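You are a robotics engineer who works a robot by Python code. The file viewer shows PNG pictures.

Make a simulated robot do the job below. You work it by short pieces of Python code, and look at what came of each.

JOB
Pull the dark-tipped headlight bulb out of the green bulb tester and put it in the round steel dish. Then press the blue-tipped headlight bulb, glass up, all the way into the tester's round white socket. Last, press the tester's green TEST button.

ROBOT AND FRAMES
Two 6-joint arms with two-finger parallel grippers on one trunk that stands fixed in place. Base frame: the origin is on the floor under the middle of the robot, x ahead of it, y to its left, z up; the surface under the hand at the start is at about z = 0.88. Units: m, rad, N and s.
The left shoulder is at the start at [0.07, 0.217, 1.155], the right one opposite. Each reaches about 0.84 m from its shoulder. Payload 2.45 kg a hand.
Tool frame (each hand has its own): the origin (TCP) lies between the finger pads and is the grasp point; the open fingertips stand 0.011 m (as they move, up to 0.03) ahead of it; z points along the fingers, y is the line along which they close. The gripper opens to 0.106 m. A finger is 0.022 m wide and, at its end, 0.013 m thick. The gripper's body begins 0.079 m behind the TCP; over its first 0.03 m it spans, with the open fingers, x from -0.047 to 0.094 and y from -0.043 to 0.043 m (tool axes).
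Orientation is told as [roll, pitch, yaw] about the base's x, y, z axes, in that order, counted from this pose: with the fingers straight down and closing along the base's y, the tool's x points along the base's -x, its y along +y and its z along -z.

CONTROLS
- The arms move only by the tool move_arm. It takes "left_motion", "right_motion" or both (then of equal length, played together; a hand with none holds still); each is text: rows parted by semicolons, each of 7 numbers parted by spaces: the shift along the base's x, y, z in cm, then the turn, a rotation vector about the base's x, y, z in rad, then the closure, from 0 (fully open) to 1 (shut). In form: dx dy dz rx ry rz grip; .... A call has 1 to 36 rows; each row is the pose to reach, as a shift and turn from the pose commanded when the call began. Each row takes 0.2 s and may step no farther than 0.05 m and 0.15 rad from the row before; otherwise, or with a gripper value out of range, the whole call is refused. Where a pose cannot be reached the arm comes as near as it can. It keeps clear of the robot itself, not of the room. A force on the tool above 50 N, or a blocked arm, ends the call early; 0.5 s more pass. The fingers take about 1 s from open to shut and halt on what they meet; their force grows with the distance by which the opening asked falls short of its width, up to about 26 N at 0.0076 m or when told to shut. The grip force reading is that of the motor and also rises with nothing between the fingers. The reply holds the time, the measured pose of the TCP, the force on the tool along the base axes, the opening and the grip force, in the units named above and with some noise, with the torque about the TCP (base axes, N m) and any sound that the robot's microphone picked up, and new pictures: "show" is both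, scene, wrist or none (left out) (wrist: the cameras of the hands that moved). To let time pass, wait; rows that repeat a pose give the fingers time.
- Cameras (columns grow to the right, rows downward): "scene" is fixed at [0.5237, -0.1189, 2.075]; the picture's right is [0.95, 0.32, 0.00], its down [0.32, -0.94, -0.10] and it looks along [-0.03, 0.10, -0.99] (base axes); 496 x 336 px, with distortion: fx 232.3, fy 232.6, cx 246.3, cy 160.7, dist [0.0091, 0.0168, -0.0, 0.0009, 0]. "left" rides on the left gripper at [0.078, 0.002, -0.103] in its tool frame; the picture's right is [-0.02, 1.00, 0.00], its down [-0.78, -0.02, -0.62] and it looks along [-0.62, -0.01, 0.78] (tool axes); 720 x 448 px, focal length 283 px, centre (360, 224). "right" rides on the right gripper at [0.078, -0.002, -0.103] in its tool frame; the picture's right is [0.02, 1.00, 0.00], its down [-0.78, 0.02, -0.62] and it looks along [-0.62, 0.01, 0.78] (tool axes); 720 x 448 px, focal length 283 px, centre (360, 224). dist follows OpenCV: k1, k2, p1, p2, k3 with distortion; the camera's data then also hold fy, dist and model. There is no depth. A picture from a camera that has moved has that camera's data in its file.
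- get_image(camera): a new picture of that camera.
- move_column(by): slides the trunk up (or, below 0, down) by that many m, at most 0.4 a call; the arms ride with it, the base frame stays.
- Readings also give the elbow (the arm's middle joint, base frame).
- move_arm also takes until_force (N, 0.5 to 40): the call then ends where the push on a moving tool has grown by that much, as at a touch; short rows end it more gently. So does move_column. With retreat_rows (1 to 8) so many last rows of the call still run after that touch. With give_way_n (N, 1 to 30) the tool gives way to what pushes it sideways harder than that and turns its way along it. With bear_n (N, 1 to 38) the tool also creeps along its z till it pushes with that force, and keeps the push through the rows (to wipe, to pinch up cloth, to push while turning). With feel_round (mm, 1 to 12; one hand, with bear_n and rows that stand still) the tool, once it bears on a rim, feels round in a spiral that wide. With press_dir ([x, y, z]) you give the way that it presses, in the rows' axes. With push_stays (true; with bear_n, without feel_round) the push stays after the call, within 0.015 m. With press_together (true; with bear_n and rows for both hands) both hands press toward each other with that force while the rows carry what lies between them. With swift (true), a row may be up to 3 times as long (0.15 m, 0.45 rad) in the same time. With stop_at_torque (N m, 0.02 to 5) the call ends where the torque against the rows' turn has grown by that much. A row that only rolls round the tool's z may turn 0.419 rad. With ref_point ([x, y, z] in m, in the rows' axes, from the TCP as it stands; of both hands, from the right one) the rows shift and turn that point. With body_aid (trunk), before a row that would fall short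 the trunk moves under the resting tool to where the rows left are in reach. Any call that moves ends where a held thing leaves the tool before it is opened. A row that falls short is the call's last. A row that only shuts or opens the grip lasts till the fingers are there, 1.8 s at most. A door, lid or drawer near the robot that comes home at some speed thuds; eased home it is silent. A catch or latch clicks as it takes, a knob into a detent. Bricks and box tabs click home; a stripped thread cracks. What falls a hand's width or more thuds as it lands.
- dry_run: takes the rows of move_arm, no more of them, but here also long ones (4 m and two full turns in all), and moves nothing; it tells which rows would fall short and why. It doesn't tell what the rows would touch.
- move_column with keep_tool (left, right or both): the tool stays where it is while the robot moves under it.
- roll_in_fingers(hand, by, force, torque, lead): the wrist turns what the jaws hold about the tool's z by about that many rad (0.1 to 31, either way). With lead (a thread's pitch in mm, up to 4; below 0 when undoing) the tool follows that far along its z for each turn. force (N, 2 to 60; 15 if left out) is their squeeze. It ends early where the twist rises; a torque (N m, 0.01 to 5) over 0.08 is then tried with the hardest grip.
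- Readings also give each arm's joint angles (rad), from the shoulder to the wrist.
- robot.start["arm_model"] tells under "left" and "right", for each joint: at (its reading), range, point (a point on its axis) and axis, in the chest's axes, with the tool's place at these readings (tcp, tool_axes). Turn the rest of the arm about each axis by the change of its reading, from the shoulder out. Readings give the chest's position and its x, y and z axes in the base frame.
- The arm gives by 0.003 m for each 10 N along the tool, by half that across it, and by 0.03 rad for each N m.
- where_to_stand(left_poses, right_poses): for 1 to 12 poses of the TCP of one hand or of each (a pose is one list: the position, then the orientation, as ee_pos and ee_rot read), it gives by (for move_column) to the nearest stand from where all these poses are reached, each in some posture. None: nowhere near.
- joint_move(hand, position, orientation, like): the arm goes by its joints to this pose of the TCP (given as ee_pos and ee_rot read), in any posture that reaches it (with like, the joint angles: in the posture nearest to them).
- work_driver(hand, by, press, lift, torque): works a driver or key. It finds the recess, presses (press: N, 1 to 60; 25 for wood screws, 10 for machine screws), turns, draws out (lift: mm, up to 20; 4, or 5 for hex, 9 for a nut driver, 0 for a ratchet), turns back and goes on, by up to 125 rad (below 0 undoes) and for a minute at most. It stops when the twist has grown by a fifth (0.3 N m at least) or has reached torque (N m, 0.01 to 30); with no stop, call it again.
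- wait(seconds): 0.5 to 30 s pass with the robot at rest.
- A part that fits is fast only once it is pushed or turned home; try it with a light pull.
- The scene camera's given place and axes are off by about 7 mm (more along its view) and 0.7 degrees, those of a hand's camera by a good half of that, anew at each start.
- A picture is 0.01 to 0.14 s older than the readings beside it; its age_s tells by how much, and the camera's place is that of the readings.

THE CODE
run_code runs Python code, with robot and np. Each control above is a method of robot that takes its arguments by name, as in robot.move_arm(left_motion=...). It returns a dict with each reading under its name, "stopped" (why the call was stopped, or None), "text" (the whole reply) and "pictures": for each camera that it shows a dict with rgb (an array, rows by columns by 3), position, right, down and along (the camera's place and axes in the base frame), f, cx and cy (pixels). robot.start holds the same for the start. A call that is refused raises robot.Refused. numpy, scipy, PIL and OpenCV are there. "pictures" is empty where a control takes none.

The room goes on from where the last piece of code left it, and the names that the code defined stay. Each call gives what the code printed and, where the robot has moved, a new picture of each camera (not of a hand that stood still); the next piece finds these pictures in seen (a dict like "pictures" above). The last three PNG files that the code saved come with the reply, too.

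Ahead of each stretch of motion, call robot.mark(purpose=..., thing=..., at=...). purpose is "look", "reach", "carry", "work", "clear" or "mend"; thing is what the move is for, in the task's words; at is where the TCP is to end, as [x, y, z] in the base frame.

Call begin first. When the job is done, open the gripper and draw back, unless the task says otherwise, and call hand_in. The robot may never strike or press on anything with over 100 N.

Request:
begin()

```text
The code runs in /workdir/runs/start0.
time_s: 0.0
left_ee_pos: [0.3158, 0.4689, 1.2228]
left_ee_rot: [0.002, 0.0, 0.0]
left_ft_force: [-0.6, 0.4, 0.1]
left_ft_torque: [0.04, -0.01, -0.01]
left_gripper_width: 0.1059
left_grip_force: 0.0
left_joint angles: [0.506, 2.053, 0.0, 1.703, 2.11, -2.011, 0.129]
left_elbow: [0.0298, 0.4798, 1.2919]
right_ee_pos: [0.303, -0.4399, 1.2286]
right_ee_rot: [0.0, 0.002, 0.0]
right_ft_force: [-0.4, 0.2, 0.1]
right_ft_torque: [-0.02, 0.01, -0.01]
right_gripper_width: 0.106
right_grip_force: 0.1
right_joint angles: [0.559, 2.079, 0.0, 1.791, 2.182, -2.011, 0.213]
right_elbow: [0.0166, -0.4787, 1.2955]
trunk travel left (down, up): [-0.627, 0.313]
chest position: [0.0016, -0.0005, 1.1549]
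chest axes: [[1.0, -0.0004, -0.0013], [0.0004, 1.0, -0.0001], [0.0013, 0.0001, 1.0]]
at 0 s; pictures: scene, right, left
```

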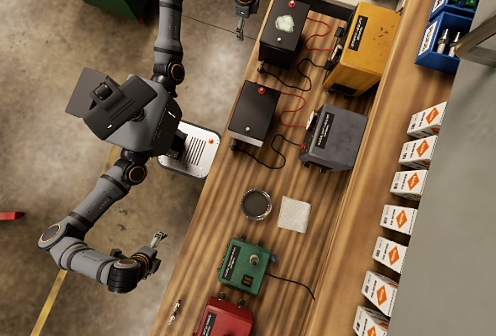

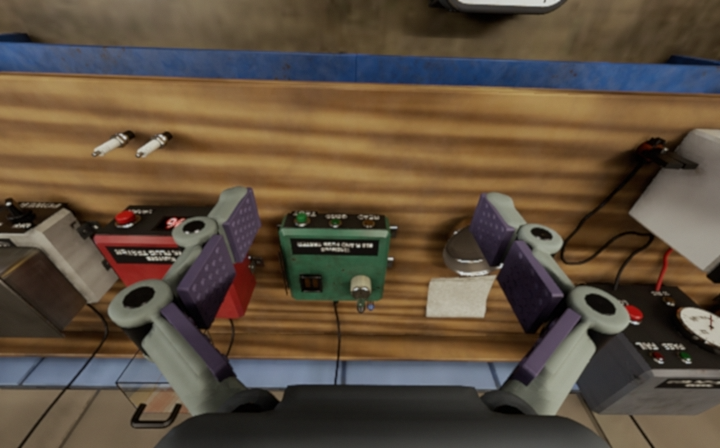

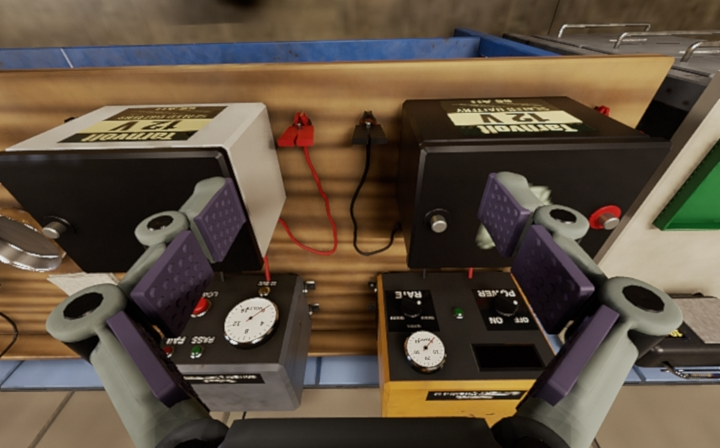

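```python
from PIL import Image
import cv2
P=robot.start['pictures']
for k,v in P.items():
    print(k,{a:(np.round(b,4).tolist() if a!='rgb' and not isinstance(b,str) else (b if isinstance(b,str) else b.shape)) for a,b in v.items()})
def crop(p,box,s,name):
    im=Image.fromarray(p['rgb']).crop(box)
    im=im.resize((im.width*s,im.height*s),Image.BICUBIC); im.save(name)
crop(P['scene'],(160,170,340,336),6,'a.png')
crop(P['right'],(260,190,520,340),5,'b.png')
crop(P['scene'],(0,0,496,336),3,'c.png')
print(robot.start.keys())
print(robot.start['arm_model'])
```

```text
scene {'position': [0.5237, -0.1189, 2.075], 'right': [0.9481, 0.3181, 0.0], 'down': [0.3164, -0.9429, -0.1045], 'along': [-0.0332, 0.099, -0.9945], 'f': 232.3, 'cx': 246.3, 'cy': 160.7, 'fy': 232.6, 'dist': [0.0091, 0.0168, -0.0, 0.0009, 0.0], 'model': 'radial', 'age_s': 0.026, 'rgb': (336, 496, 3)}
right {'position': [0.2247, -0.4422, 1.331], 'right': [-0.0215, 0.9998, 0.0004], 'down': [0.7841, 0.0166, 0.6204], 'along': [0.6203, 0.0137, -0.7842], 'f': 282.6, 'cx': 360.0, 'cy': 224.0, 'age_s': 0.044, 'rgb': (448, 720, 3)}
left {'position': [0.2394, 0.4698, 1.3274], 'right': [0.0248, 0.9997, 0.0018], 'down': [0.7831, -0.0206, 0.6216], 'along': [0.6214, -0.0139, -0.7833], 'f': 282.6, 'cx': 360.0, 'cy': 224.0, 'age_s': 0.045, 'rgb': (448, 720, 3)}
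dict_keys(['stopped', 'text', 'time_s', 'left_ee_pos', 'left_ee_rot', 'left_ft_force', 'left_ft_torque', 'left_gripper_width', 'left_grip_force', 'left_joint angles', 'left_elbow', 'right_ee_pos', 'right_ee_rot', 'right_ft_force', 'right_ft_torque', 'right_gripper_width', 'right_grip_force', 'right_joint angles', 'right_elbow', 'trunk travel left (down, up)', 'chest position', 'chest axes', 'pictures', 'arm_model'])
{'left': {'at': [0.50632, 2.05181, 0.0, 1.70344, 2.10975, -2.01079, 0.12915], 'range': [[-1.15192, 2.96706], [-0.40143, 2.56563], [0.0, 0.0], [0.03491, 2.51327], [-2.86234, 2.86234], [-2.00713, 0.95993], [-3.00197, 3.00197]], 'point': [[0.0685, 0.1476, 0.0005], [0.0685, 0.2166, 0.0005], [0.0485, 0.2958, 0.0366], [0.0275, 0.4804, 0.1353], [0.1167, 0.4943, 0.1932], [0.3132, 0.4686, 0.2871], [0.3133, 0.4687, 0.2321]], 'axis': [[0.0, -1.0, -0.0001], [0.874, 0.0, 0.486], [0.0, 0.0, 0.0], [0.4309, 0.4627, -0.7748], [-0.896, 0.1172, -0.4283], [-0.129, -0.9916, -0.0016], [-0.0027, -0.0013, 1.0]], 'slides': [False, False, False, False, False, False, False], 'tcp': [0.3138, 0.4689, 0.0701], 'tool_axes': [[-1.0, 0.0002, -0.0027], [0.0002, 1.0, 0.0013], [0.0027, 0.0013, -1.0]]}, 'right': {'at': [0.55763, 2.07851, 0.0, 1.79141, 2.18096, -2.01079, 0.21328], 'range': [[-1.15192, 2.96706], [-0.40143, 2.56563], [0.0, 0.0], [0.03491, 2.51327], [-2.86234, 2.86234], [-2.00713, 0.95993], [-3.00197, 3.00197]], 'point': [[0.0685, -0.1477, 0.0005], [0.0685, -0.2167, 0.0005], [0.0455, -0.2948, 0.0373], [0.0169, -0.4768, 0.1388], [0.1061, -0.4823, 0.1983], [0.2998, -0.4404, 0.2919], [0.2999, -0.4404, 0.2369]], 'axis': [[0.0, -1.0, -0.0001], [-0.8478, 0.0, -0.5303], [0.0, 0.0, 0.0], [-0.4634, 0.4861, 0.7409], [0.8837, 0.1911, 0.4273], [0.2113, -0.9774, 0.0001], [0.0015, 0.0002, -1.0]],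 'slides': [False, False, False, False, False, False, False], 'tcp': [0.3002, -0.4404, 0.0749], 'tool_axes': [[-1.0, 0.0003, -0.0015], [0.0003, 1.0, 0.0002], [0.0015, 0.0002, -1.0]]}}
at 0 s; pictures: a.png, b.png, c.png
```

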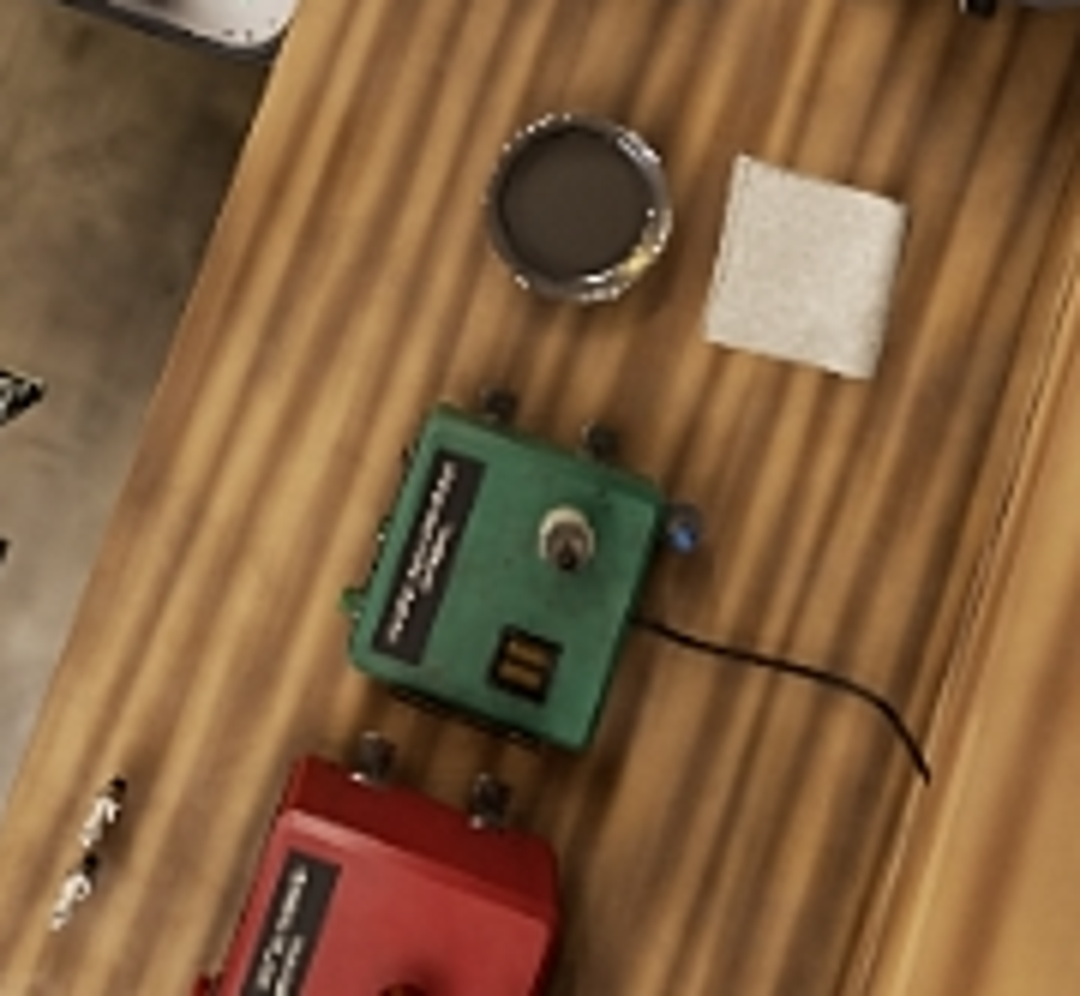

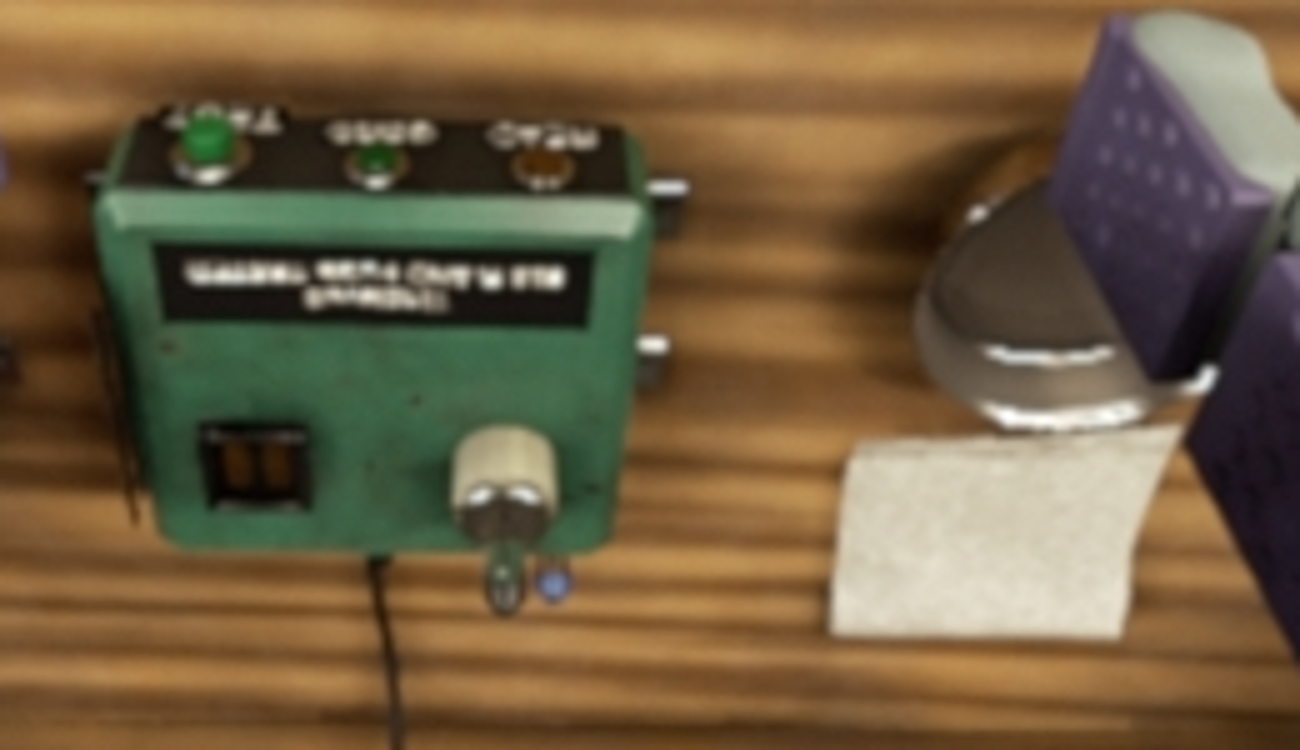

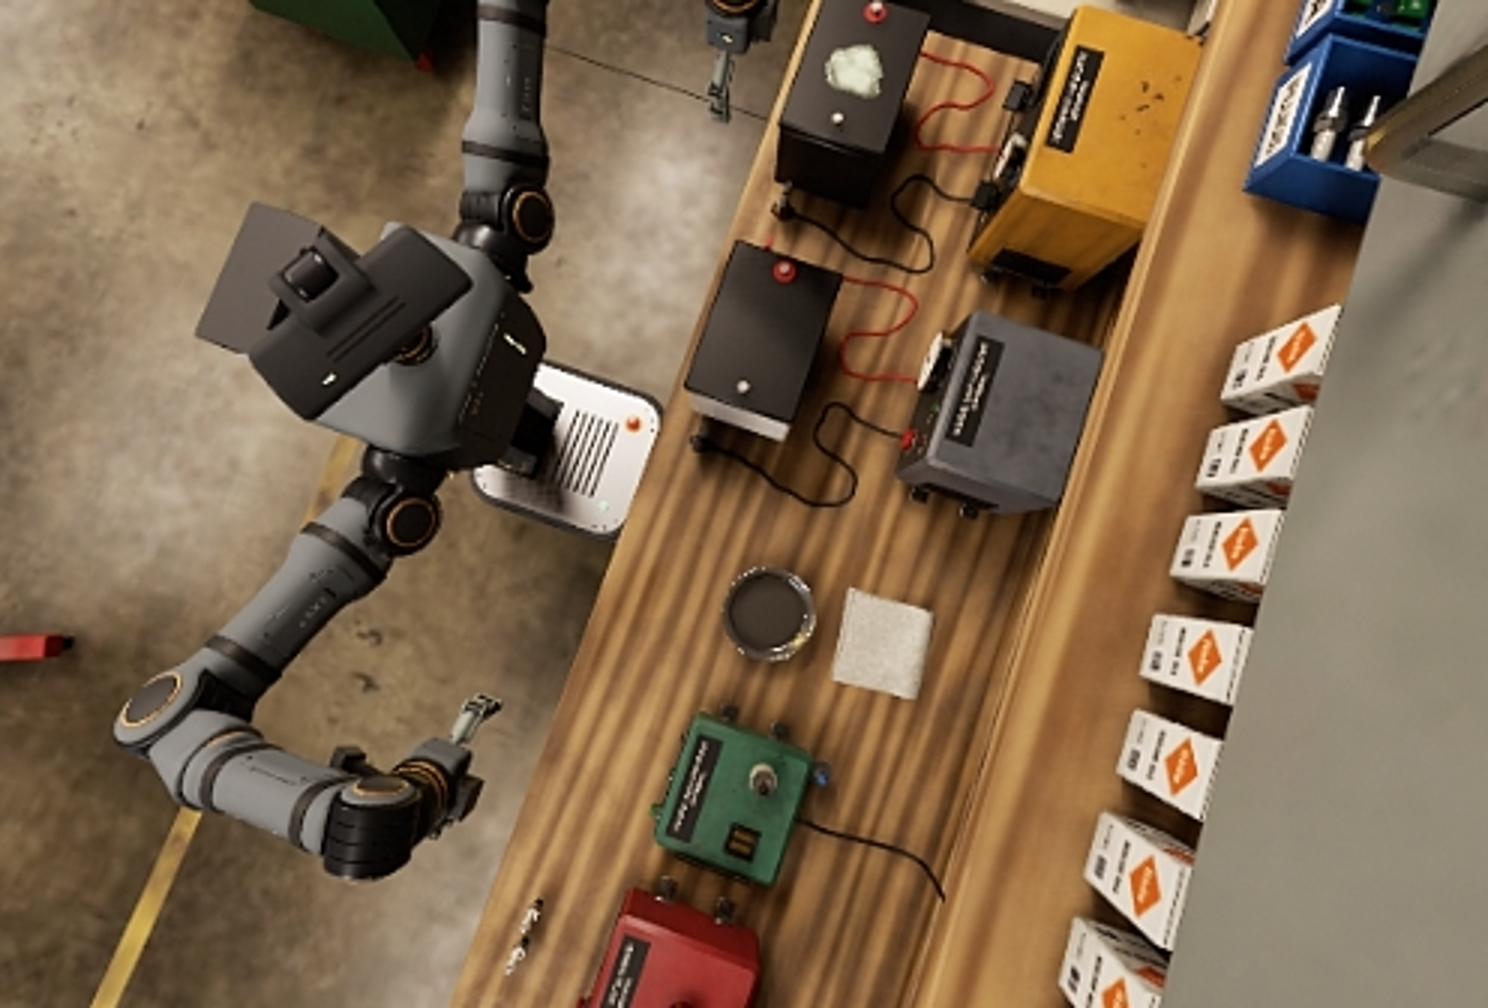

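```python
def ray(p,u,v):
    x=(u-p['cx'])/p['f']; y=(v-p['cy'])/p.get('fy',p['f'])
    if 'dist' in p and p['dist'] is not None:
        K=np.array([[p['f'],0,p['cx']],[0,p.get('fy',p['f']),p['cy']],[0,0,1]])
        x,y=cv2.undistortPoints(np.array([[[u,v]]],float),K,np.array(p['dist'],float))[0,0]
    d=x*np.array(p['right'])+y*np.array(p['down'])+np.array(p['along'])
    return np.array(p['position'],float),d/np.linalg.norm(d)
def onz(p,u,v,z):
    o,d=ray(p,u,v); return o+d*(z-o[2])/d[2]
def tri(*obs):
    A=np.zeros((3,3));b=np.zeros(3);rs=[]
    for p,u,v in obs:
        o,d=ray(p,u,v);M=np.eye(3)-np.outer(d,d);A+=M;b+=M@o;rs.append((o,M))
    X=np.linalg.solve(A,b)
    return np.round(X,4),[round(float(np.linalg.norm(M@(X-o))),4) for o,M in rs]
def proj(p,X):
    d=np.array(X)-np.array(p['position']); z=d@np.array(p['along'])
    x=d@np.array(p['right'])/z;y=d@np.array(p['down'])/z
    if 'dist' in p and p['dist'] is not None:
        k=p['dist'];r2=x*x+y*y;s=1+k[0]*r2+k[1]*r2*r2
        x,y=x*s+2*k[2]*x*y+k[3]*(r2+2*x*x),y*s+k[2]*(r2+2*y*y)+2*k[3]*x*y
    return np.array([p['cx']+p['f']*x,p['cy']+p.get('fy',p['f'])*y])
S=P['scene'];R=P['right']
s=lambda u,v:(S,160+u/6-.5,170+v/6-.5)
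r=lambda u,v:(R,260+u/5-.5,190+v/5-.5)
print('dark tip',tri(s(568,556),r(505,603)))
print('blue tip',tri(s(683,537),r(553,585)))
print('button',tri(s(347,601),r(208,137)))
print('fuse',tri(s(525,665),r(256,466)))
print('cloth corner',tri(s(706,340),r(852,447)),tri(s(868,378),r(831,635)),tri(s(905,205),r(1120,638)),tri(s(738,156),r(1180,425)))
print('label',tri(s(375,655),r(155,243)),tri(s(418,665),r(165,322)),tri(s(487,462),r(587,328)),tri(s(440,450),r(593,252)))
print('dish',onz(*s(580,208),0.9))
print('socket',tri(s(567,536),r(505,495)))
imgs=[robot.get_image(camera='right') for i in range(1)]
print(imgs[0].keys())
```

```text
dark tip (array([ 0.6626, -0.4272,  1.0254]), [0.0048, 0.0048])
blue tip (array([ 0.7515, -0.4049,  0.9547]), [0.0038, 0.0038])
button (array([ 0.5202, -0.5358,  0.9393]), [0.0019, 0.0019])
fuse (array([ 0.6635, -0.5277,  0.9645]), [0.0024, 0.0024])
cloth corner (array([ 0.735 , -0.2643,  0.8884]), [0.0021, 0.0021]) (array([ 0.869 , -0.2517,  0.8995]), [0.0045, 0.0045]) (array([ 0.8547, -0.1075,  0.909 ]), [0.0037, 0.0037]) (array([ 0.716 , -0.1129,  0.8878]), [0.0037, 0.0037])
label (array([ 0.5532, -0.5566,  0.9588]), [0.0001, 0.0001]) (array([ 0.5866, -0.5541,  0.9628]), [0.0024, 0.0024]) (array([ 0.5903, -0.3995,  0.9577]), [0.0038, 0.0038]) (array([ 0.5524, -0.401 ,  0.9591]), [0.0025, 0.0025])
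dish [ 0.60031887 -0.1926336   0.9       ]
socket (array([ 0.6638, -0.4276,  0.9758]), [0.0044, 0.0044])
dict_keys(['stopped', 'text', 'taken', 'pictures'])
at 0 s; pictures: none, as the robot has not moved
```

```python
from scipy.spatial.transform import Rotation as Rot
from scipy.optimize import least_squares
R0=np.diag([-1.,1,-1])
AM=robot.start['arm_model']['right']
def fk(q,chest=np.array([0.0016,-0.0005,1.1549])):
    Rm=np.eye(3);t=np.zeros(3);pts=[]
    for i in range(7):
        pts.append(Rm@np.array(AM['point'][i])+t+chest)
        if i==2: continue
        a=np.array(AM['axis'][i]);a/=np.linalg.norm(a);p=np.array(AM['point'][i])
        Ri=Rot.from_rotvec(a*(q[i]-AM['at'][i])).as_matrix()
        t=t+Rm@(p-Ri@p);Rm=Rm@Ri
    return Rm@np.array(AM['tcp'])+t+chest,Rm@np.array(AM['tool_axes']).T,pts
def ori(tilt,yaw,spin=0):
    return (Rot.from_euler('z',yaw,degrees=True)*Rot.from_euler('y',-tilt,degrees=True)*Rot.from_euler('z',spin,degrees=True))
idx=[0,1,3,4,5,6]
def ik(pos,rot,q0=None,dz=0):
    q0=np.array(AM['at'] if q0 is None else q0,float)
    lo=np.array([AM['range'][i][0] for i in idx]);hi=np.array([AM['range'][i][1] for i in idx])
    Rt=rot.as_matrix()@R0
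    def f(x):
        q=np.zeros(7);q[idx]=x
        p,Rm,_=fk(q,np.array([0.0016,-0.0005,1.1549+dz]))
        return np.r_[p-pos,0.2*Rot.from_matrix(Rm@Rt.T).as_rotvec()]
    s_=least_squares(f,np.clip(q0[idx],lo+1e-3,hi-1e-3),bounds=(lo,hi))
    q=np.zeros(7);q[idx]=s_.x
    return np.round(q,2),round(float(np.linalg.norm(s_.fun)),4),np.round(fk(q,np.array([0.0016,-0.0005,1.1549+dz]))[2][3],2)
for tilt in (30,35,40,50):
  for yaw in (-20,-35,-45,-60):
    print(tilt,yaw)
    for nm,p in (('sock',[0.66,-0.425,1.0]),('sockup',[0.66,-0.425,1.07]),('blue',[0.75,-0.405,0.92]),('blueup',[0.75,-0.405,1.0]),('dish',[0.6,-0.19,0.93])):
        print('   ',nm,*ik(np.array(p),ori(tilt,yaw)))
```

```text
30 -20
    sock [ 0.87  0.45  0.    1.37  0.25 -1.74  0.19] 0.0 [ 0.29 -0.35  1.01]
    sockup [-0.53  2.57  0.    1.45  2.48 -0.56  0.33] 0.0315 [ 0.22 -0.38  1.36]
    blue [ 1.09  0.28  0.    0.75  0.06 -1.33  0.14] 0.0 [ 0.34 -0.3   1.05]
    blueup [ 1.22  0.28  0.    0.76  0.04 -1.47  0.12] 0.0 [ 0.35 -0.3   1.08]
    dish [-0.54  2.57  0.    2.11  0.18 -0.16  2.73] 0.1205 [ 0.22 -0.38  1.35]
30 -35
    sock [-0.64  2.57  0.    1.52  2.19 -0.44  0.85] 0.0438 [ 0.24 -0.38  1.34]
    sockup [-0.5   2.57  0.    1.5   2.29 -0.56  0.73] 0.0485 [ 0.22 -0.38  1.36]
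    blue [ 1.14  0.22  0.    0.66 -0.12 -1.33  0.43] 0.0 [ 0.35 -0.28  1.06]
    blueup [ 1.27  0.22  0.    0.67 -0.14 -1.46  0.4 ] 0.0 [ 0.36 -0.28  1.1 ]
    dish [-0.52  2.57  0.    2.13  0.55 -0.19  2.6 ] 0.1381 [ 0.22 -0.38  1.36]
30 -45
    sock [-0.63  2.57  0.    1.54  2.1  -0.47  1.08] 0.0562 [ 0.24 -0.38  1.34]
    sockup [-0.49  2.57  0.    1.52  2.21 -0.58  0.95] 0.0608 [ 0.21 -0.38  1.36]
    blue [ 1.22  0.19  0.    0.51 -0.24 -1.31  0.63] 0.0 [ 0.36 -0.27  1.08]
    blueup [ 1.35  0.19  0.    0.53 -0.25 -1.44  0.59] 0.0 [ 0.36 -0.27  1.12]
    dish [-0.51  2.57  0.    2.13  0.77 -0.21  2.53] 0.15 [ 0.22 -0.38  1.36]
30 -60
    sock [-0.62  2.57  0.    1.54  2.06 -0.53  1.35] 0.0752 [ 0.24 -0.38  1.34]
    sockup [-0.49  2.57  0.    1.53  2.15 -0.63  1.23] 0.08 [ 0.21 -0.38  1.36]
    blue [ 1.39  0.15  0.    0.19 -0.39 -1.24  0.96] 0.0082 [ 0.36 -0.26  1.13]
    blueup [ 1.52  0.15  0.    0.19 -0.4  -1.36  0.91] 0.0074 [ 0.37 -0.26  1.17]
    dish [-0.49  2.57  0.    2.12  1.14 -0.23  2.43] 0.1674 [ 0.21 -0.38  1.36]
35 -20
    sock [ 0.79  0.47  0.    1.46  0.27 -1.68  0.22] 0.0 [ 0.28 -0.35  0.99]
    sockup [-0.51  2.57  0.    1.51  2.33 -0.47  0.48] 0.0247 [ 0.22 -0.38  1.36]
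    blue [ 0.98  0.28  0.    0.9   0.07 -1.29  0.16] 0.0 [ 0.32 -0.3   1.02]
    blueup [ 1.11  0.29  0.    0.92  0.05 -1.44  0.14] 0.0 [ 0.34 -0.3   1.06]
    dish [-0.55  2.57  0.    2.14  0.05 -0.26  2.83] 0.1186 [ 0.23 -0.38  1.35]
35 -35
    sock [-0.62  2.57  0.    1.58  1.91 -0.39  1.11] 0.0405 [ 0.24 -0.38  1.34]
    sockup [-0.49  2.57  0.    1.57  2.09 -0.5   0.91] 0.0445 [ 0.21 -0.38  1.36]
    blue [ 1.03  0.22  0.    0.82 -0.15 -1.31  0.45] 0.0 [ 0.34 -0.28  1.03]
    blueup [ 1.16  0.22  0.    0.84 -0.16 -1.45  0.41] 0.0 [ 0.35 -0.28  1.07]
    dish [-0.53  2.57  0.    2.16  0.34 -0.28  2.77] 0.1388 [ 0.22 -0.38  1.36]
35 -45
    sock [-0.61  2.57  0.    1.6   1.83 -0.43  1.33] 0.0548 [ 0.24 -0.38  1.34]
    sockup [-0.48  2.57  0.    1.59  2.   -0.53  1.14] 0.0588 [ 0.21 -0.38  1.36]
    blue [ 1.1   0.18  0.    0.7  -0.28 -1.32  0.65] 0.0 [ 0.35 -0.27  1.05]
    blueup [ 1.22  0.18  0.    0.73 -0.29 -1.45  0.59] 0.0 [ 0.36 -0.27  1.08]
    dish [-0.51  2.57  0.    2.17  0.53 -0.29  2.73] 0.1524 [ 0.22 -0.38  1.36]
35 -60
    sock [-0.61  2.57  0.    1.6   1.82 -0.51  1.55] 0.0767 [ 0.24 -0.38  1.34]
    sockup [-0.47  2.57  0.    1.59  1.95 -0.6   1.4 ] 0.0807 [ 0.21 -0.38  1.36]
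    blue [ 1.38  0.13  0.    0.19 -0.48 -1.21  1.01] 0.0019 [ 0.37 -0.26  1.13]
    blueup [-0.72  2.57  0.    1.43  2.13 -0.28  1.23] 0.1345 [ 0.26 -0.38  1.32]
    dish [-0.49  2.57  0.    2.16  0.86 -0.3   2.66] 0.1724 [ 0.21 -0.38  1.36]
40 -20
    sock [ 0.72  0.5   0.    1.54  0.27 -1.6   0.25] 0.0 [ 0.27 -0.36  0.98]
    sockup [ 0.9   0.48  0.    1.51  0.25 -1.73  0.21] 0.0 [ 0.29 -0.35  1.01]
    blue [ 0.9   0.29  0.    1.02  0.06 -1.24  0.19] 0.0 [ 0.31 -0.3   1.  ]
    blueup [ 1.02  0.29  0.    1.05  0.05 -1.4   0.16] 0.0 [ 0.33 -0.3   1.03]
    dish [-0.56  2.57  0.    2.17 -0.03 -0.36  2.87] 0.1172 [ 0.23 -0.38  1.35]
40 -35
    sock [ 0.77  0.38  0.    1.51 -0.01 -1.66  0.43] 0.0 [ 0.28 -0.33  0.98]
    sockup [-0.47  2.57  0.    1.63  1.84 -0.45  1.15] 0.041 [ 0.21 -0.38  1.36]
    blue [ 0.95  0.21  0.    0.94 -0.19 -1.27  0.47] 0.0 [ 0.32 -0.28  1.01]
    blueup [ 1.07  0.22  0.    0.97 -0.19 -1.42  0.42] 0.0 [ 0.34 -0.28  1.04]
    dish [-0.54  2.57  0.    2.19  0.22 -0.38  2.85] 0.1398 [ 0.22 -0.38  1.35]
40 -45
    sock [-0.61  2.57  0.    1.65  1.54 -0.43  1.6 ] 0.0539 [ 0.24 -0.38  1.34]
    sockup [-0.47  2.57  0.    1.64  1.75 -0.5   1.36] 0.057 [ 0.21 -0.38  1.37]
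    blue [ 1.02  0.17  0.    0.82 -0.34 -1.29  0.67] 0.0 [ 0.34 -0.27  1.03]
    blueup [ 1.13  0.17  0.    0.86 -0.33 -1.43  0.6 ] 0.0 [ 0.35 -0.27  1.06]
    dish [-0.52  2.57  0.    2.2   0.39 -0.38  2.83] 0.1551 [ 0.22 -0.38  1.36]
40 -60
    sock [-0.6   2.57  0.    1.66  1.57 -0.51  1.77] 0.0784 [ 0.24 -0.38  1.34]
    sockup [-0.46  2.57  0.    1.65  1.73 -0.58  1.58] 0.0817 [ 0.21 -0.38  1.37]
    blue [ 1.22  0.11  0.    0.45 -0.54 -1.27  1.01] 0.0 [ 0.36 -0.25  1.08]
    blueup [-0.71  2.57  0.    1.48  1.73 -0.26  1.59] 0.1355 [ 0.26 -0.38  1.32]
    dish [-0.49  2.57  0.    2.19  0.67 -0.37  2.8 ] 0.1774 [ 0.21 -0.38  1.36]
50 -20
    sock [ 0.58  0.54  0.    1.67  0.26 -1.42  0.33] 0.0 [ 0.24 -0.37  0.96]
    sockup [ 0.75  0.53  0.    1.66  0.26 -1.57  0.28] 0.0 [ 0.27 -0.37  0.99]
    blue [ 0.75  0.3   0.    1.18  0.03 -1.09  0.24] 0.0 [ 0.29 -0.3   0.97]
    blueup [ 0.87  0.31  0.    1.23  0.04 -1.27  0.21] 0.0 [ 0.31 -0.31  1.  ]
    dish [-0.6   2.57  0.    2.22 -0.13 -0.56  2.9 ] 0.1158 [ 0.24 -0.38  1.34]
50 -35
    sock [ 0.64  0.38  0.    1.63 -0.08 -1.52  0.47] 0.0 [ 0.26 -0.33  0.95]
    sockup [-0.47  2.57  0.    1.73  1.25 -0.45  1.69] 0.0352 [ 0.21 -0.38  1.36]
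    blue [ 0.81  0.2   0.    1.1  -0.28 -1.15  0.53] 0.0 [ 0.3  -0.28  0.98]
    blueup [ 0.93  0.2   0.    1.16 -0.26 -1.31  0.46] 0.0 [ 0.32 -0.28  1.  ]
    dish [-0.57  2.57  0.    2.24  0.07 -0.58  2.91] 0.1427 [ 0.23 -0.38  1.35]
50 -45
    sock [ 0.7   0.28  0.    1.57 -0.29 -1.57  0.57] 0.0 [ 0.28 -0.3   0.96]
    sockup [-0.46  2.57  0.    1.75  1.25 -0.52  1.82] 0.0545 [ 0.21 -0.38  1.37]
    blue [ 0.88  0.14  0.    0.98 -0.47 -1.2   0.73] 0.0 [ 0.32 -0.26  0.99]
    blueup [ 0.99  0.15  0.    1.05 -0.45 -1.34  0.63] 0.0 [ 0.33 -0.26  1.02]
    dish [-0.55  2.57  0.    2.25  0.2  -0.58  2.92] 0.1609 [ 0.23 -0.38  1.35]
50 -60
    sock [ 0.8   0.17  0.    1.41 -0.56 -1.63  0.75] 0.0 [ 0.3  -0.27  0.97]
    sockup [-0.46  2.57  0.    1.75  1.3  -0.61  1.94] 0.0839 [ 0.21 -0.38  1.37]
    blue [ 1.07  0.08  0.    0.66 -0.7  -1.25  1.05] 0.0 [ 0.34 -0.24  1.04]
    blueup [-0.71  2.57  0.    1.56  1.   -0.32  2.24] 0.1382 [ 0.26 -0.38  1.33]
    dish [-0.52  2.57  0.    2.25  0.44 -0.55  2.92] 0.1876 [ 0.22 -0.38  1.36]
at 0 s; pictures: none, as the robot has not moved
```

```python
def rpy(rot): return rot.as_euler('xyz').tolist()
def cur(r_,h='right'): return np.array(r_[h+'_ee_pos']),Rot.from_euler('xyz',r_[h+'_ee_rot'])
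p0,o0=cur(robot.start)
def rowtxt(dp,drot,g): return ' '.join('%.3f'%x for x in np.array(dp)*100)+' '+' '.join('%.4f'%x for x in drot.as_rotvec())+' %.3f'%g
for tgt,o in (([0.60,-0.39,1.10],ori(35,-30)),([0.60,-0.39,1.10],ori(35,-45))):
    print(robot.dry_run(right_motion=rowtxt(np.array(tgt)-p0,o*o0.inv(),0.5))['text'])
for tilt,yaw in((30,-20),(30,-45),(35,-45)):
    o=rpy(ori(tilt,yaw))
    print(robot.where_to_stand(right_poses=[[0.66,-0.425,1.0]+o,[0.66,-0.425,1.07]+o,[0.75,-0.405,0.92]+o,[0.75,-0.405,1.05]+o])['text'])
for dz in (-0.1,-0.2,-0.3):
  for tilt,yaw in((30,-20),(35,-45)):
    print(dz,tilt,yaw)
    for nm,p in (('sock',[0.66,-0.425,1.0]),('blue',[0.75,-0.405,0.92]),('dish',[0.6,-0.19,0.93])):
        print('   ',nm,*ik(np.array(p),ori(tilt,yaw),dz=dz))
```

```text
right hand would fall short: row 1 (row 1: joint 2 at its end (1 is at the shoulder); short by 0.071 m and 0.175 rad; the last pose is in reach with the trunk moved by 0.05 m; with body_aid the robot looks for a place from which the rows are in reach)
right hand would fall short: row 1 (row 1: joint 2 at its end (1 is at the shoulder); short by 0.107 m and 0.314 rad; the last pose is in reach with the trunk moved by 0.1 m; with body_aid the robot looks for a place from which the rows are in reach)
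by: None
by: None
by: None
-0.1 30 -20
    sock [-0.48  2.57  0.    1.44  2.51 -0.61  0.3 ] 0.0353 [ 0.21 -0.38  1.26]
    blue [ 1.26  0.27  0.    0.74  0.03 -1.49  0.11] 0.0 [ 0.35 -0.3   1.  ]
    dish [-0.29  2.57  0.    2.13  1.71 -0.14  1.26] 0.1193 [ 0.17 -0.38  1.29]
-0.1 35 -45
    sock [-0.42  2.57  0.    1.57  2.06 -0.57  1.07] 0.062 [ 0.2  -0.38  1.27]
    blue [ 1.26  0.18  0.    0.71 -0.29 -1.48  0.58] 0.0 [ 0.36 -0.27  1.  ]
    dish [-0.26  2.57  0.    2.19  1.26 -0.27  2.04] 0.1513 [ 0.16 -0.38  1.29]
-0.2 30 -20
    sock [-0.34  2.57  0.    1.36  2.61 -0.75  0.18] 0.0546 [ 0.18 -0.38  1.18]
    blue [ 1.57  0.25  0.    0.48 -0.05 -1.53  0.08] 0.0 [ 0.36 -0.29  0.99]
    dish [-0.08  2.57  0.    2.09  2.4  -0.29  0.61] 0.1279 [ 0.12 -0.38  1.2 ]
-0.2 35 -45
    sock [-0.27  2.57  0.    1.51  2.23 -0.68  0.86] 0.0795 [ 0.17 -0.38  1.19]
    blue [-0.54  2.57  0.    1.41  2.42 -0.37  0.7 ] 0.1212 [ 0.22 -0.38  1.16]
    dish [-0.04  2.57  0.    2.16  1.89 -0.34  1.43] 0.1595 [ 0.11 -0.38  1.2 ]
-0.3 30 -20
    sock [-0.23  2.57  0.    1.25  2.72 -0.86  0.06] 0.0834 [ 0.16 -0.38  1.09]
    blue [-0.44  2.57  0.    1.27  2.86 -0.57 -0.04] 0.1156 [ 0.2  -0.38  1.07]
    dish [ 0.08  2.57  0.    2.01  2.66 -0.45  0.37] 0.1456 [ 0.08 -0.38  1.11]
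-0.3 35 -45
    sock [-0.16  2.57  0.    1.41  2.37 -0.75  0.67] 0.1061 [ 0.14 -0.38  1.1 ]
    blue [-0.4   2.57  0.    1.36  2.53 -0.47  0.56] 0.1381 [ 0.19 -0.38  1.07]
    dish [ 0.13  2.57  0.    2.08  2.26 -0.44  1.06] 0.1763 [ 0.07 -0.38  1.11]
at 0 s; pictures: scene
```

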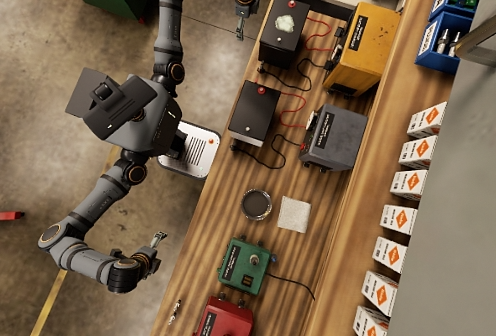

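```python
for tilt,yaw in((20,-15),(30,-20),(40,-20),(40,-45),(50,-20),(50,-45),(60,-20),(70,-20)):
    o=rpy(ori(tilt,yaw))
    print(tilt,yaw,[ (nm,robot.where_to_stand(right_poses=[p+o])['text']) for nm,p in (('sock',[0.66,-0.425,1.0]),('sockup',[0.66,-0.425,1.07]),('blue',[0.75,-0.405,0.92]),('blueup',[0.75,-0.405,1.05]),('dish',[0.6,-0.19,0.93]))])
```

```text
20 -15 [('sock', 'by: 0.0'), ('sockup', 'by: 0.1'), ('blue', 'by: None'), ('blueup', 'by: None'), ('dish', 'by: 0.0')]
30 -20 [('sock', 'by: 0.0'), ('sockup', 'by: 0.1'), ('blue', 'by: None'), ('blueup', 'by: None'), ('dish', 'by: 0.3')]
40 -20 [('sock', 'by: 0.0'), ('sockup', 'by: 0.0'), ('blue', 'by: 0.0'), ('blueup', 'by: 0.0'), ('dish', 'by: 0.3')]
40 -45 [('sock', 'by: 0.0'), ('sockup', 'by: 0.1'), ('blue', 'by: -0.1'), ('blueup', 'by: 0.0'), ('dish', 'by: None')]
50 -20 [('sock', 'by: 0.0'), ('sockup', 'by: 0.0'), ('blue', 'by: -0.1'), ('blueup', 'by: 0.0'), ('dish', 'by: -0.3')]
50 -45 [('sock', 'by: 0.0'), ('sockup', 'by: 0.0'), ('blue', 'by: -0.1'), ('blueup', 'by: 0.0'), ('dish', 'by: None')]
60 -20 [('sock', 'by: 0.0'), ('sockup', 'by: 0.0'), ('blue', 'by: -0.1'), ('blueup', 'by: 0.0'), ('dish', 'by: -0.4')]
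70 -20 [('sock', 'by: 0.0'), ('sockup', 'by: 0.0'), ('blue', 'by: -0.1'), ('blueup', 'by: 0.0'), ('dish', 'by: -0.4')]
at 0 s; pictures: scene
```

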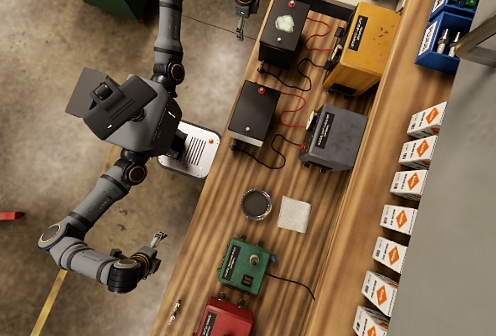

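```python
qd=[0.9,0.4,0,1.5,0.1,-1.6,-2.7]
for tilt,yaw in((35,-20),(40,-20),(40,-35),(40,0),(40,15),(40,30),(55,-20),(55,0)):
    print(tilt,yaw)
    for nm,p in (('look',[0.53,-0.39,1.08]),('sock',[0.66,-0.425,1.0]),('blue',[0.75,-0.405,0.92]),('dish',[0.6,-0.19,0.93]),('btn',[0.5,-0.535,0.94])):
        print('   ',nm,*ik(np.array(p),ori(tilt,yaw,180),q0=qd), robot.where_to_stand(right_poses=[p+rpy(ori(tilt,yaw,180))])['text'])
print('corners',tri(s(668,492),r(612,545)),tri(s(585,750),r(165,545)))
for uv in ((612,548),(165,545),(100,200),(650,205)): print(onz(*r(*uv),0.96))
for uv in ((668,492),(585,750),(350,660),(435,405)): print(onz(*s(*uv),0.96))
print('edge',onz(R,200,78,0.88),onz(R,600,90,0.88))
```

```text
35 -20
    look [ 0.66  0.79  0.    2.02  0.67 -2.01 -2.59] 0.0011 [ 0.22 -0.43  1.01] by: 0.0
    sock [ 0.79  0.47  0.    1.46  0.27 -1.68 -2.92] 0.0 [ 0.28 -0.35  0.99] by: 0.0
    blue [ 0.98  0.28  0.    0.9   0.07 -1.29 -2.98] 0.0 [ 0.32 -0.3   1.02] by: 0.0
    dish [ 0.46 -0.3   0.    1.85 -0.5  -1.7  -2.96] 0.0 [ 0.22 -0.13  0.91] by: -0.1
    btn [-0.09  1.57  0.    1.75  1.21 -1.07 -2.49] 0.0277 [ 0.1  -0.51  1.15] by: -0.2
40 -20
    look [ 0.58  0.87  0.    2.09  0.69 -1.9  -2.53] 0.0 [ 0.2  -0.44  1.01] by: 0.0
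    sock [ 0.72  0.5   0.    1.54  0.27 -1.6  -2.89] 0.0 [ 0.27 -0.36  0.98] by: 0.0
    blue [ 0.9   0.29  0.    1.02  0.06 -1.24 -2.96] 0.0 [ 0.31 -0.3   1.  ] by: 0.0
    dish [ 0.4  -0.34  0.    1.9  -0.55 -1.59 -2.98] 0.0 [ 0.21 -0.12  0.91] by: 0.3
    btn [-0.11  1.57  0.    1.79  1.11 -1.02 -2.4 ] 0.0375 [ 0.1  -0.51  1.15] by: 0.2
40 -35
    look [ 0.6   0.71  0.    2.1   0.4  -2.01 -2.45] 0.0142 [ 0.22 -0.41  0.99] by: 0.0
    sock [ 0.77  0.38  0.    1.51 -0.01 -1.66 -2.71] 0.0 [ 0.28 -0.33  0.98] by: 0.0
    blue [ 0.95  0.21  0.    0.94 -0.19 -1.27 -2.67] 0.0 [ 0.32 -0.28  1.01] by: 0.0
    dish [ 0.46 -0.4   0.    1.79 -0.76 -1.6  -2.75] 0.0057 [ 0.22 -0.1   0.92] by: None
    btn [-0.14  1.57  0.    1.88  0.91 -1.14 -2.02] 0.0203 [ 0.1  -0.51  1.15] by: 0.1
40 0
    look [ 0.4   1.33  0.    2.04  1.23 -1.41 -2.68] 0.0 [ 0.13 -0.51  1.1 ] by: 0.0
    sock [ 0.61  0.68  0.    1.62  0.64 -1.46 -3.  ] 0.0286 [ 0.23 -0.4   0.98] by: 0.0
    blue [ 0.77  0.34  0.    1.19  0.22 -1.22 -3.  ] 0.0562 [ 0.29 -0.32  0.98] by: 0.0
    dish [ 0.39 -0.01  0.    1.96  0.06 -1.66 -3.  ] 0.0324 [ 0.21 -0.21  0.89] by: None
    btn [-0.11  1.58  0.    1.64  1.48 -0.92 -3.  ] 0.047 [ 0.1  -0.51  1.16] by: 0.2
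40 15
    look [ 0.28  1.57  0.    1.95  1.58 -1.14 -3.  ] 0.0025 [ 0.1  -0.51  1.16] by: -0.1
    sock [ 0.47  0.84  0.    1.72  0.85 -1.32 -3.  ] 0.0672 [ 0.19 -0.44  0.99] by: 0.0
    blue [ 0.67  0.4   0.    1.33  0.36 -1.2  -3.  ] 0.1032 [ 0.26 -0.33  0.96] by: -0.1
    dish [ 0.36  0.22  0.    2.    0.45 -1.62 -3.  ] 0.0542 [ 0.2  -0.28  0.89] by: 0.0
    btn [-0.18  1.65  0.    1.7   1.44 -0.84 -3.  ] 0.071 [ 0.1  -0.51  1.17] by: 0.2
40 30
    look [ 0.25  1.6   0.    2.01  1.57 -1.1  -3.  ] 0.0482 [ 0.1  -0.51  1.17] by: 0.0
    sock [ 0.21  1.15  0.    1.86  1.08 -1.   -3.  ] 0.1064 [ 0.13 -0.49  1.04] by: 0.0
    blue [ 0.56  0.48  0.    1.47  0.51 -1.19 -3.  ] 0.1492 [ 0.24 -0.35  0.95] by: None
    dish [ 0.31  0.39  0.    2.05  0.71 -1.56 -3.  ] 0.0829 [ 0.18 -0.33  0.9 ] by: 0.0
    btn [-0.27  1.73  0.    1.76  1.39 -0.72 -3.  ] 0.1067 [ 0.11 -0.51  1.19] by: 0.1
55 -20
    look [ 0.24  1.39  0.    2.27  0.76 -1.36 -2.11] 0.0 [ 0.11 -0.51  1.11] by: 0.0
    sock [ 0.51  0.56  0.    1.72  0.24 -1.32 -2.77] 0.0 [ 0.22 -0.37  0.95] by: 0.0
    blue [ 0.69  0.3   0.    1.24  0.01 -1.01 -2.87] 0.0 [ 0.27 -0.3   0.96] by: -0.1
    dish [ 0.22 -0.4   0.    1.99 -0.59 -1.23 -3.  ] 0.0102 [ 0.16 -0.1   0.89] by: None
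    btn [-0.27  1.57  0.    1.92  0.56 -0.92 -1.91] 0.0594 [ 0.1  -0.51  1.15] by: 0.2
55 0
    look [ 0.21  1.57  0.    2.13  1.12 -1.05 -2.44] 0.0287 [ 0.1  -0.51  1.16] by: -0.2
    sock [ 0.44  0.78  0.    1.7   0.71 -1.13 -3.  ] 0.0093 [ 0.19 -0.43  0.98] by: 0.0
    blue [ 0.6   0.38  0.    1.33  0.27 -0.95 -3.  ] 0.0439 [ 0.25 -0.33  0.94] by: -0.1
    dish [ 0.2   0.02  0.    2.08  0.07 -1.33 -3.  ] 0.0359 [ 0.16 -0.22  0.87] by: None
    btn [-0.21  1.58  0.    1.62  1.46 -0.61 -3.  ] 0.0779 [ 0.1  -0.51  1.15] by: 0.2
corners (array([ 0.7321, -0.3791,  0.9472]), [0.0045, 0.0045]) (array([ 0.7268, -0.5736,  0.9557]), [0.002, 0.002])
[ 0.72012913 -0.38493515  0.96      ]
[ 0.72204692 -0.57412353  0.96      ]
[ 0.53297866 -0.57228589  0.96      ]
[ 0.53122432 -0.38512098  0.96      ]
[ 0.72816335 -0.371825    0.96      ]
[ 0.72579125 -0.56968727  0.96      ]
[ 0.53628479 -0.56568312  0.96      ]
[ 0.53679344 -0.36769726  0.96      ]
edge [ 0.31750948 -0.67115384  0.88      ] [ 0.32102413 -0.08454253  0.88      ]
at 0 s; pictures: scene
```

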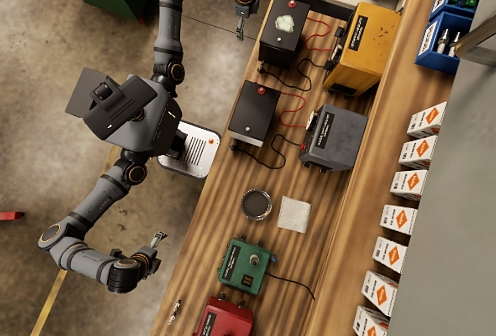

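```python
qp=[0.9,0.4,0,1.5,0.1,-1.6,2.7]
for tilt,yaw in((28,0),(30,0),(30,5),(33,0),(33,5),(33,10),(33,20),(33,-5)):
    print(tilt,yaw)
    for nm,p in (('look',[0.55,-0.41,1.09]),('sock',[0.66,-0.425,1.02]),('sockup',[0.65,-0.425,1.09]),('blue',[0.742,-0.405,0.95]),('blueup',[0.742,-0.405,1.06]),('dish',[0.6,-0.2,0.95])):
        print('   ',nm,*ik(np.array(p),ori(tilt,yaw,180),q0=qp,dz=0.03))
for i in range(1):
    acc=np.mean([robot.get_image(camera='right')['pictures']['right']['rgb'].astype(float) for i in range(8)],0)
    accs=np.mean([robot.get_image(camera='scene')['pictures']['scene']['rgb'].astype(float) for i in range(8)],0)
crop({'rgb':acc.astype(np.uint8)},(335,265,395,325),14,'a.png')
crop({'rgb':accs.astype(np.uint8)},(240,240,290,280),20,'b.png')
```

```text
28 0
    look [ 0.83  0.72  0.    1.62  0.73 -2.01  3.  ] 0.0446 [ 0.26 -0.41  1.06]
    sock [ 0.88  0.52  0.    1.29  0.49 -1.72  3.  ] 0.0 [ 0.29 -0.37  1.04]
    sockup [ 1.02  0.53  0.    1.3   0.47 -1.86  3.  ] 0.0 [ 0.3  -0.37  1.08]
    blue [ 1.1   0.34  0.    0.71  0.28 -1.36  2.88] 0.0 [ 0.33 -0.32  1.09]
    blueup [ 1.31  0.34  0.    0.69  0.23 -1.54  2.88] 0.0 [ 0.35 -0.32  1.14]
    dish [ 0.5  -0.13  0.    1.83 -0.18 -1.83  3.  ] 0.0217 [ 0.24 -0.18  0.94]
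30 0
    look [ 0.83  0.71  0.    1.62  0.72 -2.01  3.  ] 0.0468 [ 0.26 -0.41  1.06]
    sock [ 0.85  0.54  0.    1.32  0.51 -1.69  3.  ] 0.0024 [ 0.28 -0.37  1.04]
    sockup [ 1.    0.54  0.    1.33  0.49 -1.84  3.  ] 0.0024 [ 0.3  -0.37  1.07]
    blue [ 1.06  0.35  0.    0.78  0.31 -1.35  2.89] 0.0 [ 0.33 -0.32  1.07]
    blueup [ 1.26  0.35  0.    0.77  0.26 -1.54  2.89] 0.0 [ 0.35 -0.32  1.13]
    dish [ 0.48 -0.13  0.    1.85 -0.18 -1.79  3.  ] 0.0212 [ 0.23 -0.18  0.94]
30 5
    look [ 0.82  0.75  0.    1.63  0.81 -2.    3.  ] 0.0358 [ 0.25 -0.42  1.06]
    sock [ 0.86  0.56  0.    1.3   0.57 -1.68  2.93] 0.0 [ 0.28 -0.37  1.04]
    sockup [ 1.    0.56  0.    1.31  0.55 -1.83  2.94] 0.0 [ 0.3  -0.38  1.07]
    blue [ 1.07  0.36  0.    0.74  0.36 -1.35  2.78] 0.0 [ 0.33 -0.32  1.08]
    blueup [ 1.28  0.36  0.    0.73  0.3  -1.53  2.8 ] 0.0 [ 0.35 -0.32  1.13]
    dish [ 0.49 -0.06  0.    1.84 -0.05 -1.81  3.  ] 0.0117 [ 0.24 -0.2   0.94]
33 0
    look [ 0.83  0.71  0.    1.64  0.7  -2.01  3.  ] 0.0514 [ 0.26 -0.41  1.06]
    sock [ 0.82  0.56  0.    1.35  0.55 -1.64  3.  ] 0.0061 [ 0.27 -0.38  1.04]
    sockup [ 0.96  0.56  0.    1.36  0.53 -1.79  3.  ] 0.0066 [ 0.29 -0.38  1.07]
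    blue [ 0.99  0.36  0.    0.87  0.34 -1.33  2.9 ] 0.0 [ 0.32 -0.32  1.06]
    blueup [ 1.19  0.36  0.    0.87  0.29 -1.52  2.91] 0.0 [ 0.34 -0.32  1.11]
    dish [ 0.44 -0.14  0.    1.89 -0.18 -1.74  3.  ] 0.0205 [ 0.22 -0.18  0.93]
33 5
    look [ 0.79  0.79  0.    1.65  0.87 -1.93  3.  ] 0.0408 [ 0.24 -0.43  1.06]
    sock [ 0.81  0.58  0.    1.36  0.61 -1.63  2.95] 0.0 [ 0.27 -0.38  1.04]
    sockup [ 0.95  0.59  0.    1.37  0.61 -1.78  2.96] 0.0 [ 0.29 -0.38  1.07]
    blue [ 1.01  0.38  0.    0.83  0.4  -1.33  2.8 ] 0.0 [ 0.32 -0.33  1.06]
    blueup [ 1.21  0.38  0.    0.83  0.35 -1.52  2.81] 0.0 [ 0.34 -0.33  1.12]
    dish [ 0.45 -0.06  0.    1.88 -0.04 -1.75  3.  ] 0.0116 [ 0.23 -0.2   0.93]
33 10
    look [ 0.73  0.87  0.    1.67  1.02 -1.85  3.  ] 0.0289 [ 0.22 -0.45  1.06]
    sock [ 0.82  0.6   0.    1.32  0.67 -1.63  2.86] 0.0 [ 0.27 -0.38  1.04]
    sockup [ 0.96  0.6   0.    1.33  0.66 -1.78  2.88] 0.0 [ 0.29 -0.39  1.07]
    blue [ 1.04  0.39  0.    0.78  0.45 -1.33  2.69] 0.0 [ 0.32 -0.33  1.07]
    blueup [ 1.24  0.39  0.    0.78  0.4  -1.52  2.71] 0.0 [ 0.34 -0.33  1.12]
    dish [ 0.46  0.01  0.    1.87  0.1  -1.76  3.  ] 0.0027 [ 0.23 -0.22  0.93]
33 20
    look [ 0.62  1.02  0.    1.73  1.23 -1.7   3.  ] 0.0023 [ 0.18 -0.47  1.08]
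    sock [ 0.86  0.61  0.    1.24  0.76 -1.64  2.67] 0.0 [ 0.27 -0.39  1.05]
    sockup [ 1.    0.62  0.    1.25  0.75 -1.79  2.7 ] 0.0 [ 0.29 -0.39  1.08]
    blue [ 1.12  0.41  0.    0.63  0.54 -1.33  2.45] 0.0 [ 0.33 -0.34  1.09]
    blueup [ 1.32  0.41  0.    0.63  0.47 -1.51  2.5 ] 0.0 [ 0.34 -0.34  1.15]
    dish [ 0.47  0.1   0.    1.84  0.29 -1.76  2.91] 0.0 [ 0.23 -0.25  0.94]
33 -5
    look [ 0.84  0.67  0.    1.64  0.61 -2.01  3.  ] 0.0615 [ 0.26 -0.4   1.05]
    sock [ 0.86  0.53  0.    1.31  0.48 -1.66  3.  ] 0.0199 [ 0.28 -0.37  1.04]
    sockup [ 1.    0.53  0.    1.32  0.44 -1.81  3.  ] 0.0191 [ 0.3  -0.37  1.07]
    blue [ 0.98  0.35  0.    0.89  0.28 -1.33  3.  ] 0.0007 [ 0.32 -0.32  1.06]
    blueup [ 1.18  0.35  0.    0.89  0.24 -1.52  3.  ] 0.0001 [ 0.34 -0.32  1.11]
    dish [ 0.42 -0.21  0.    1.9  -0.31 -1.72  3.  ] 0.0295 [ 0.22 -0.16  0.93]
at 0 s; pictures: a.png, b.png
```

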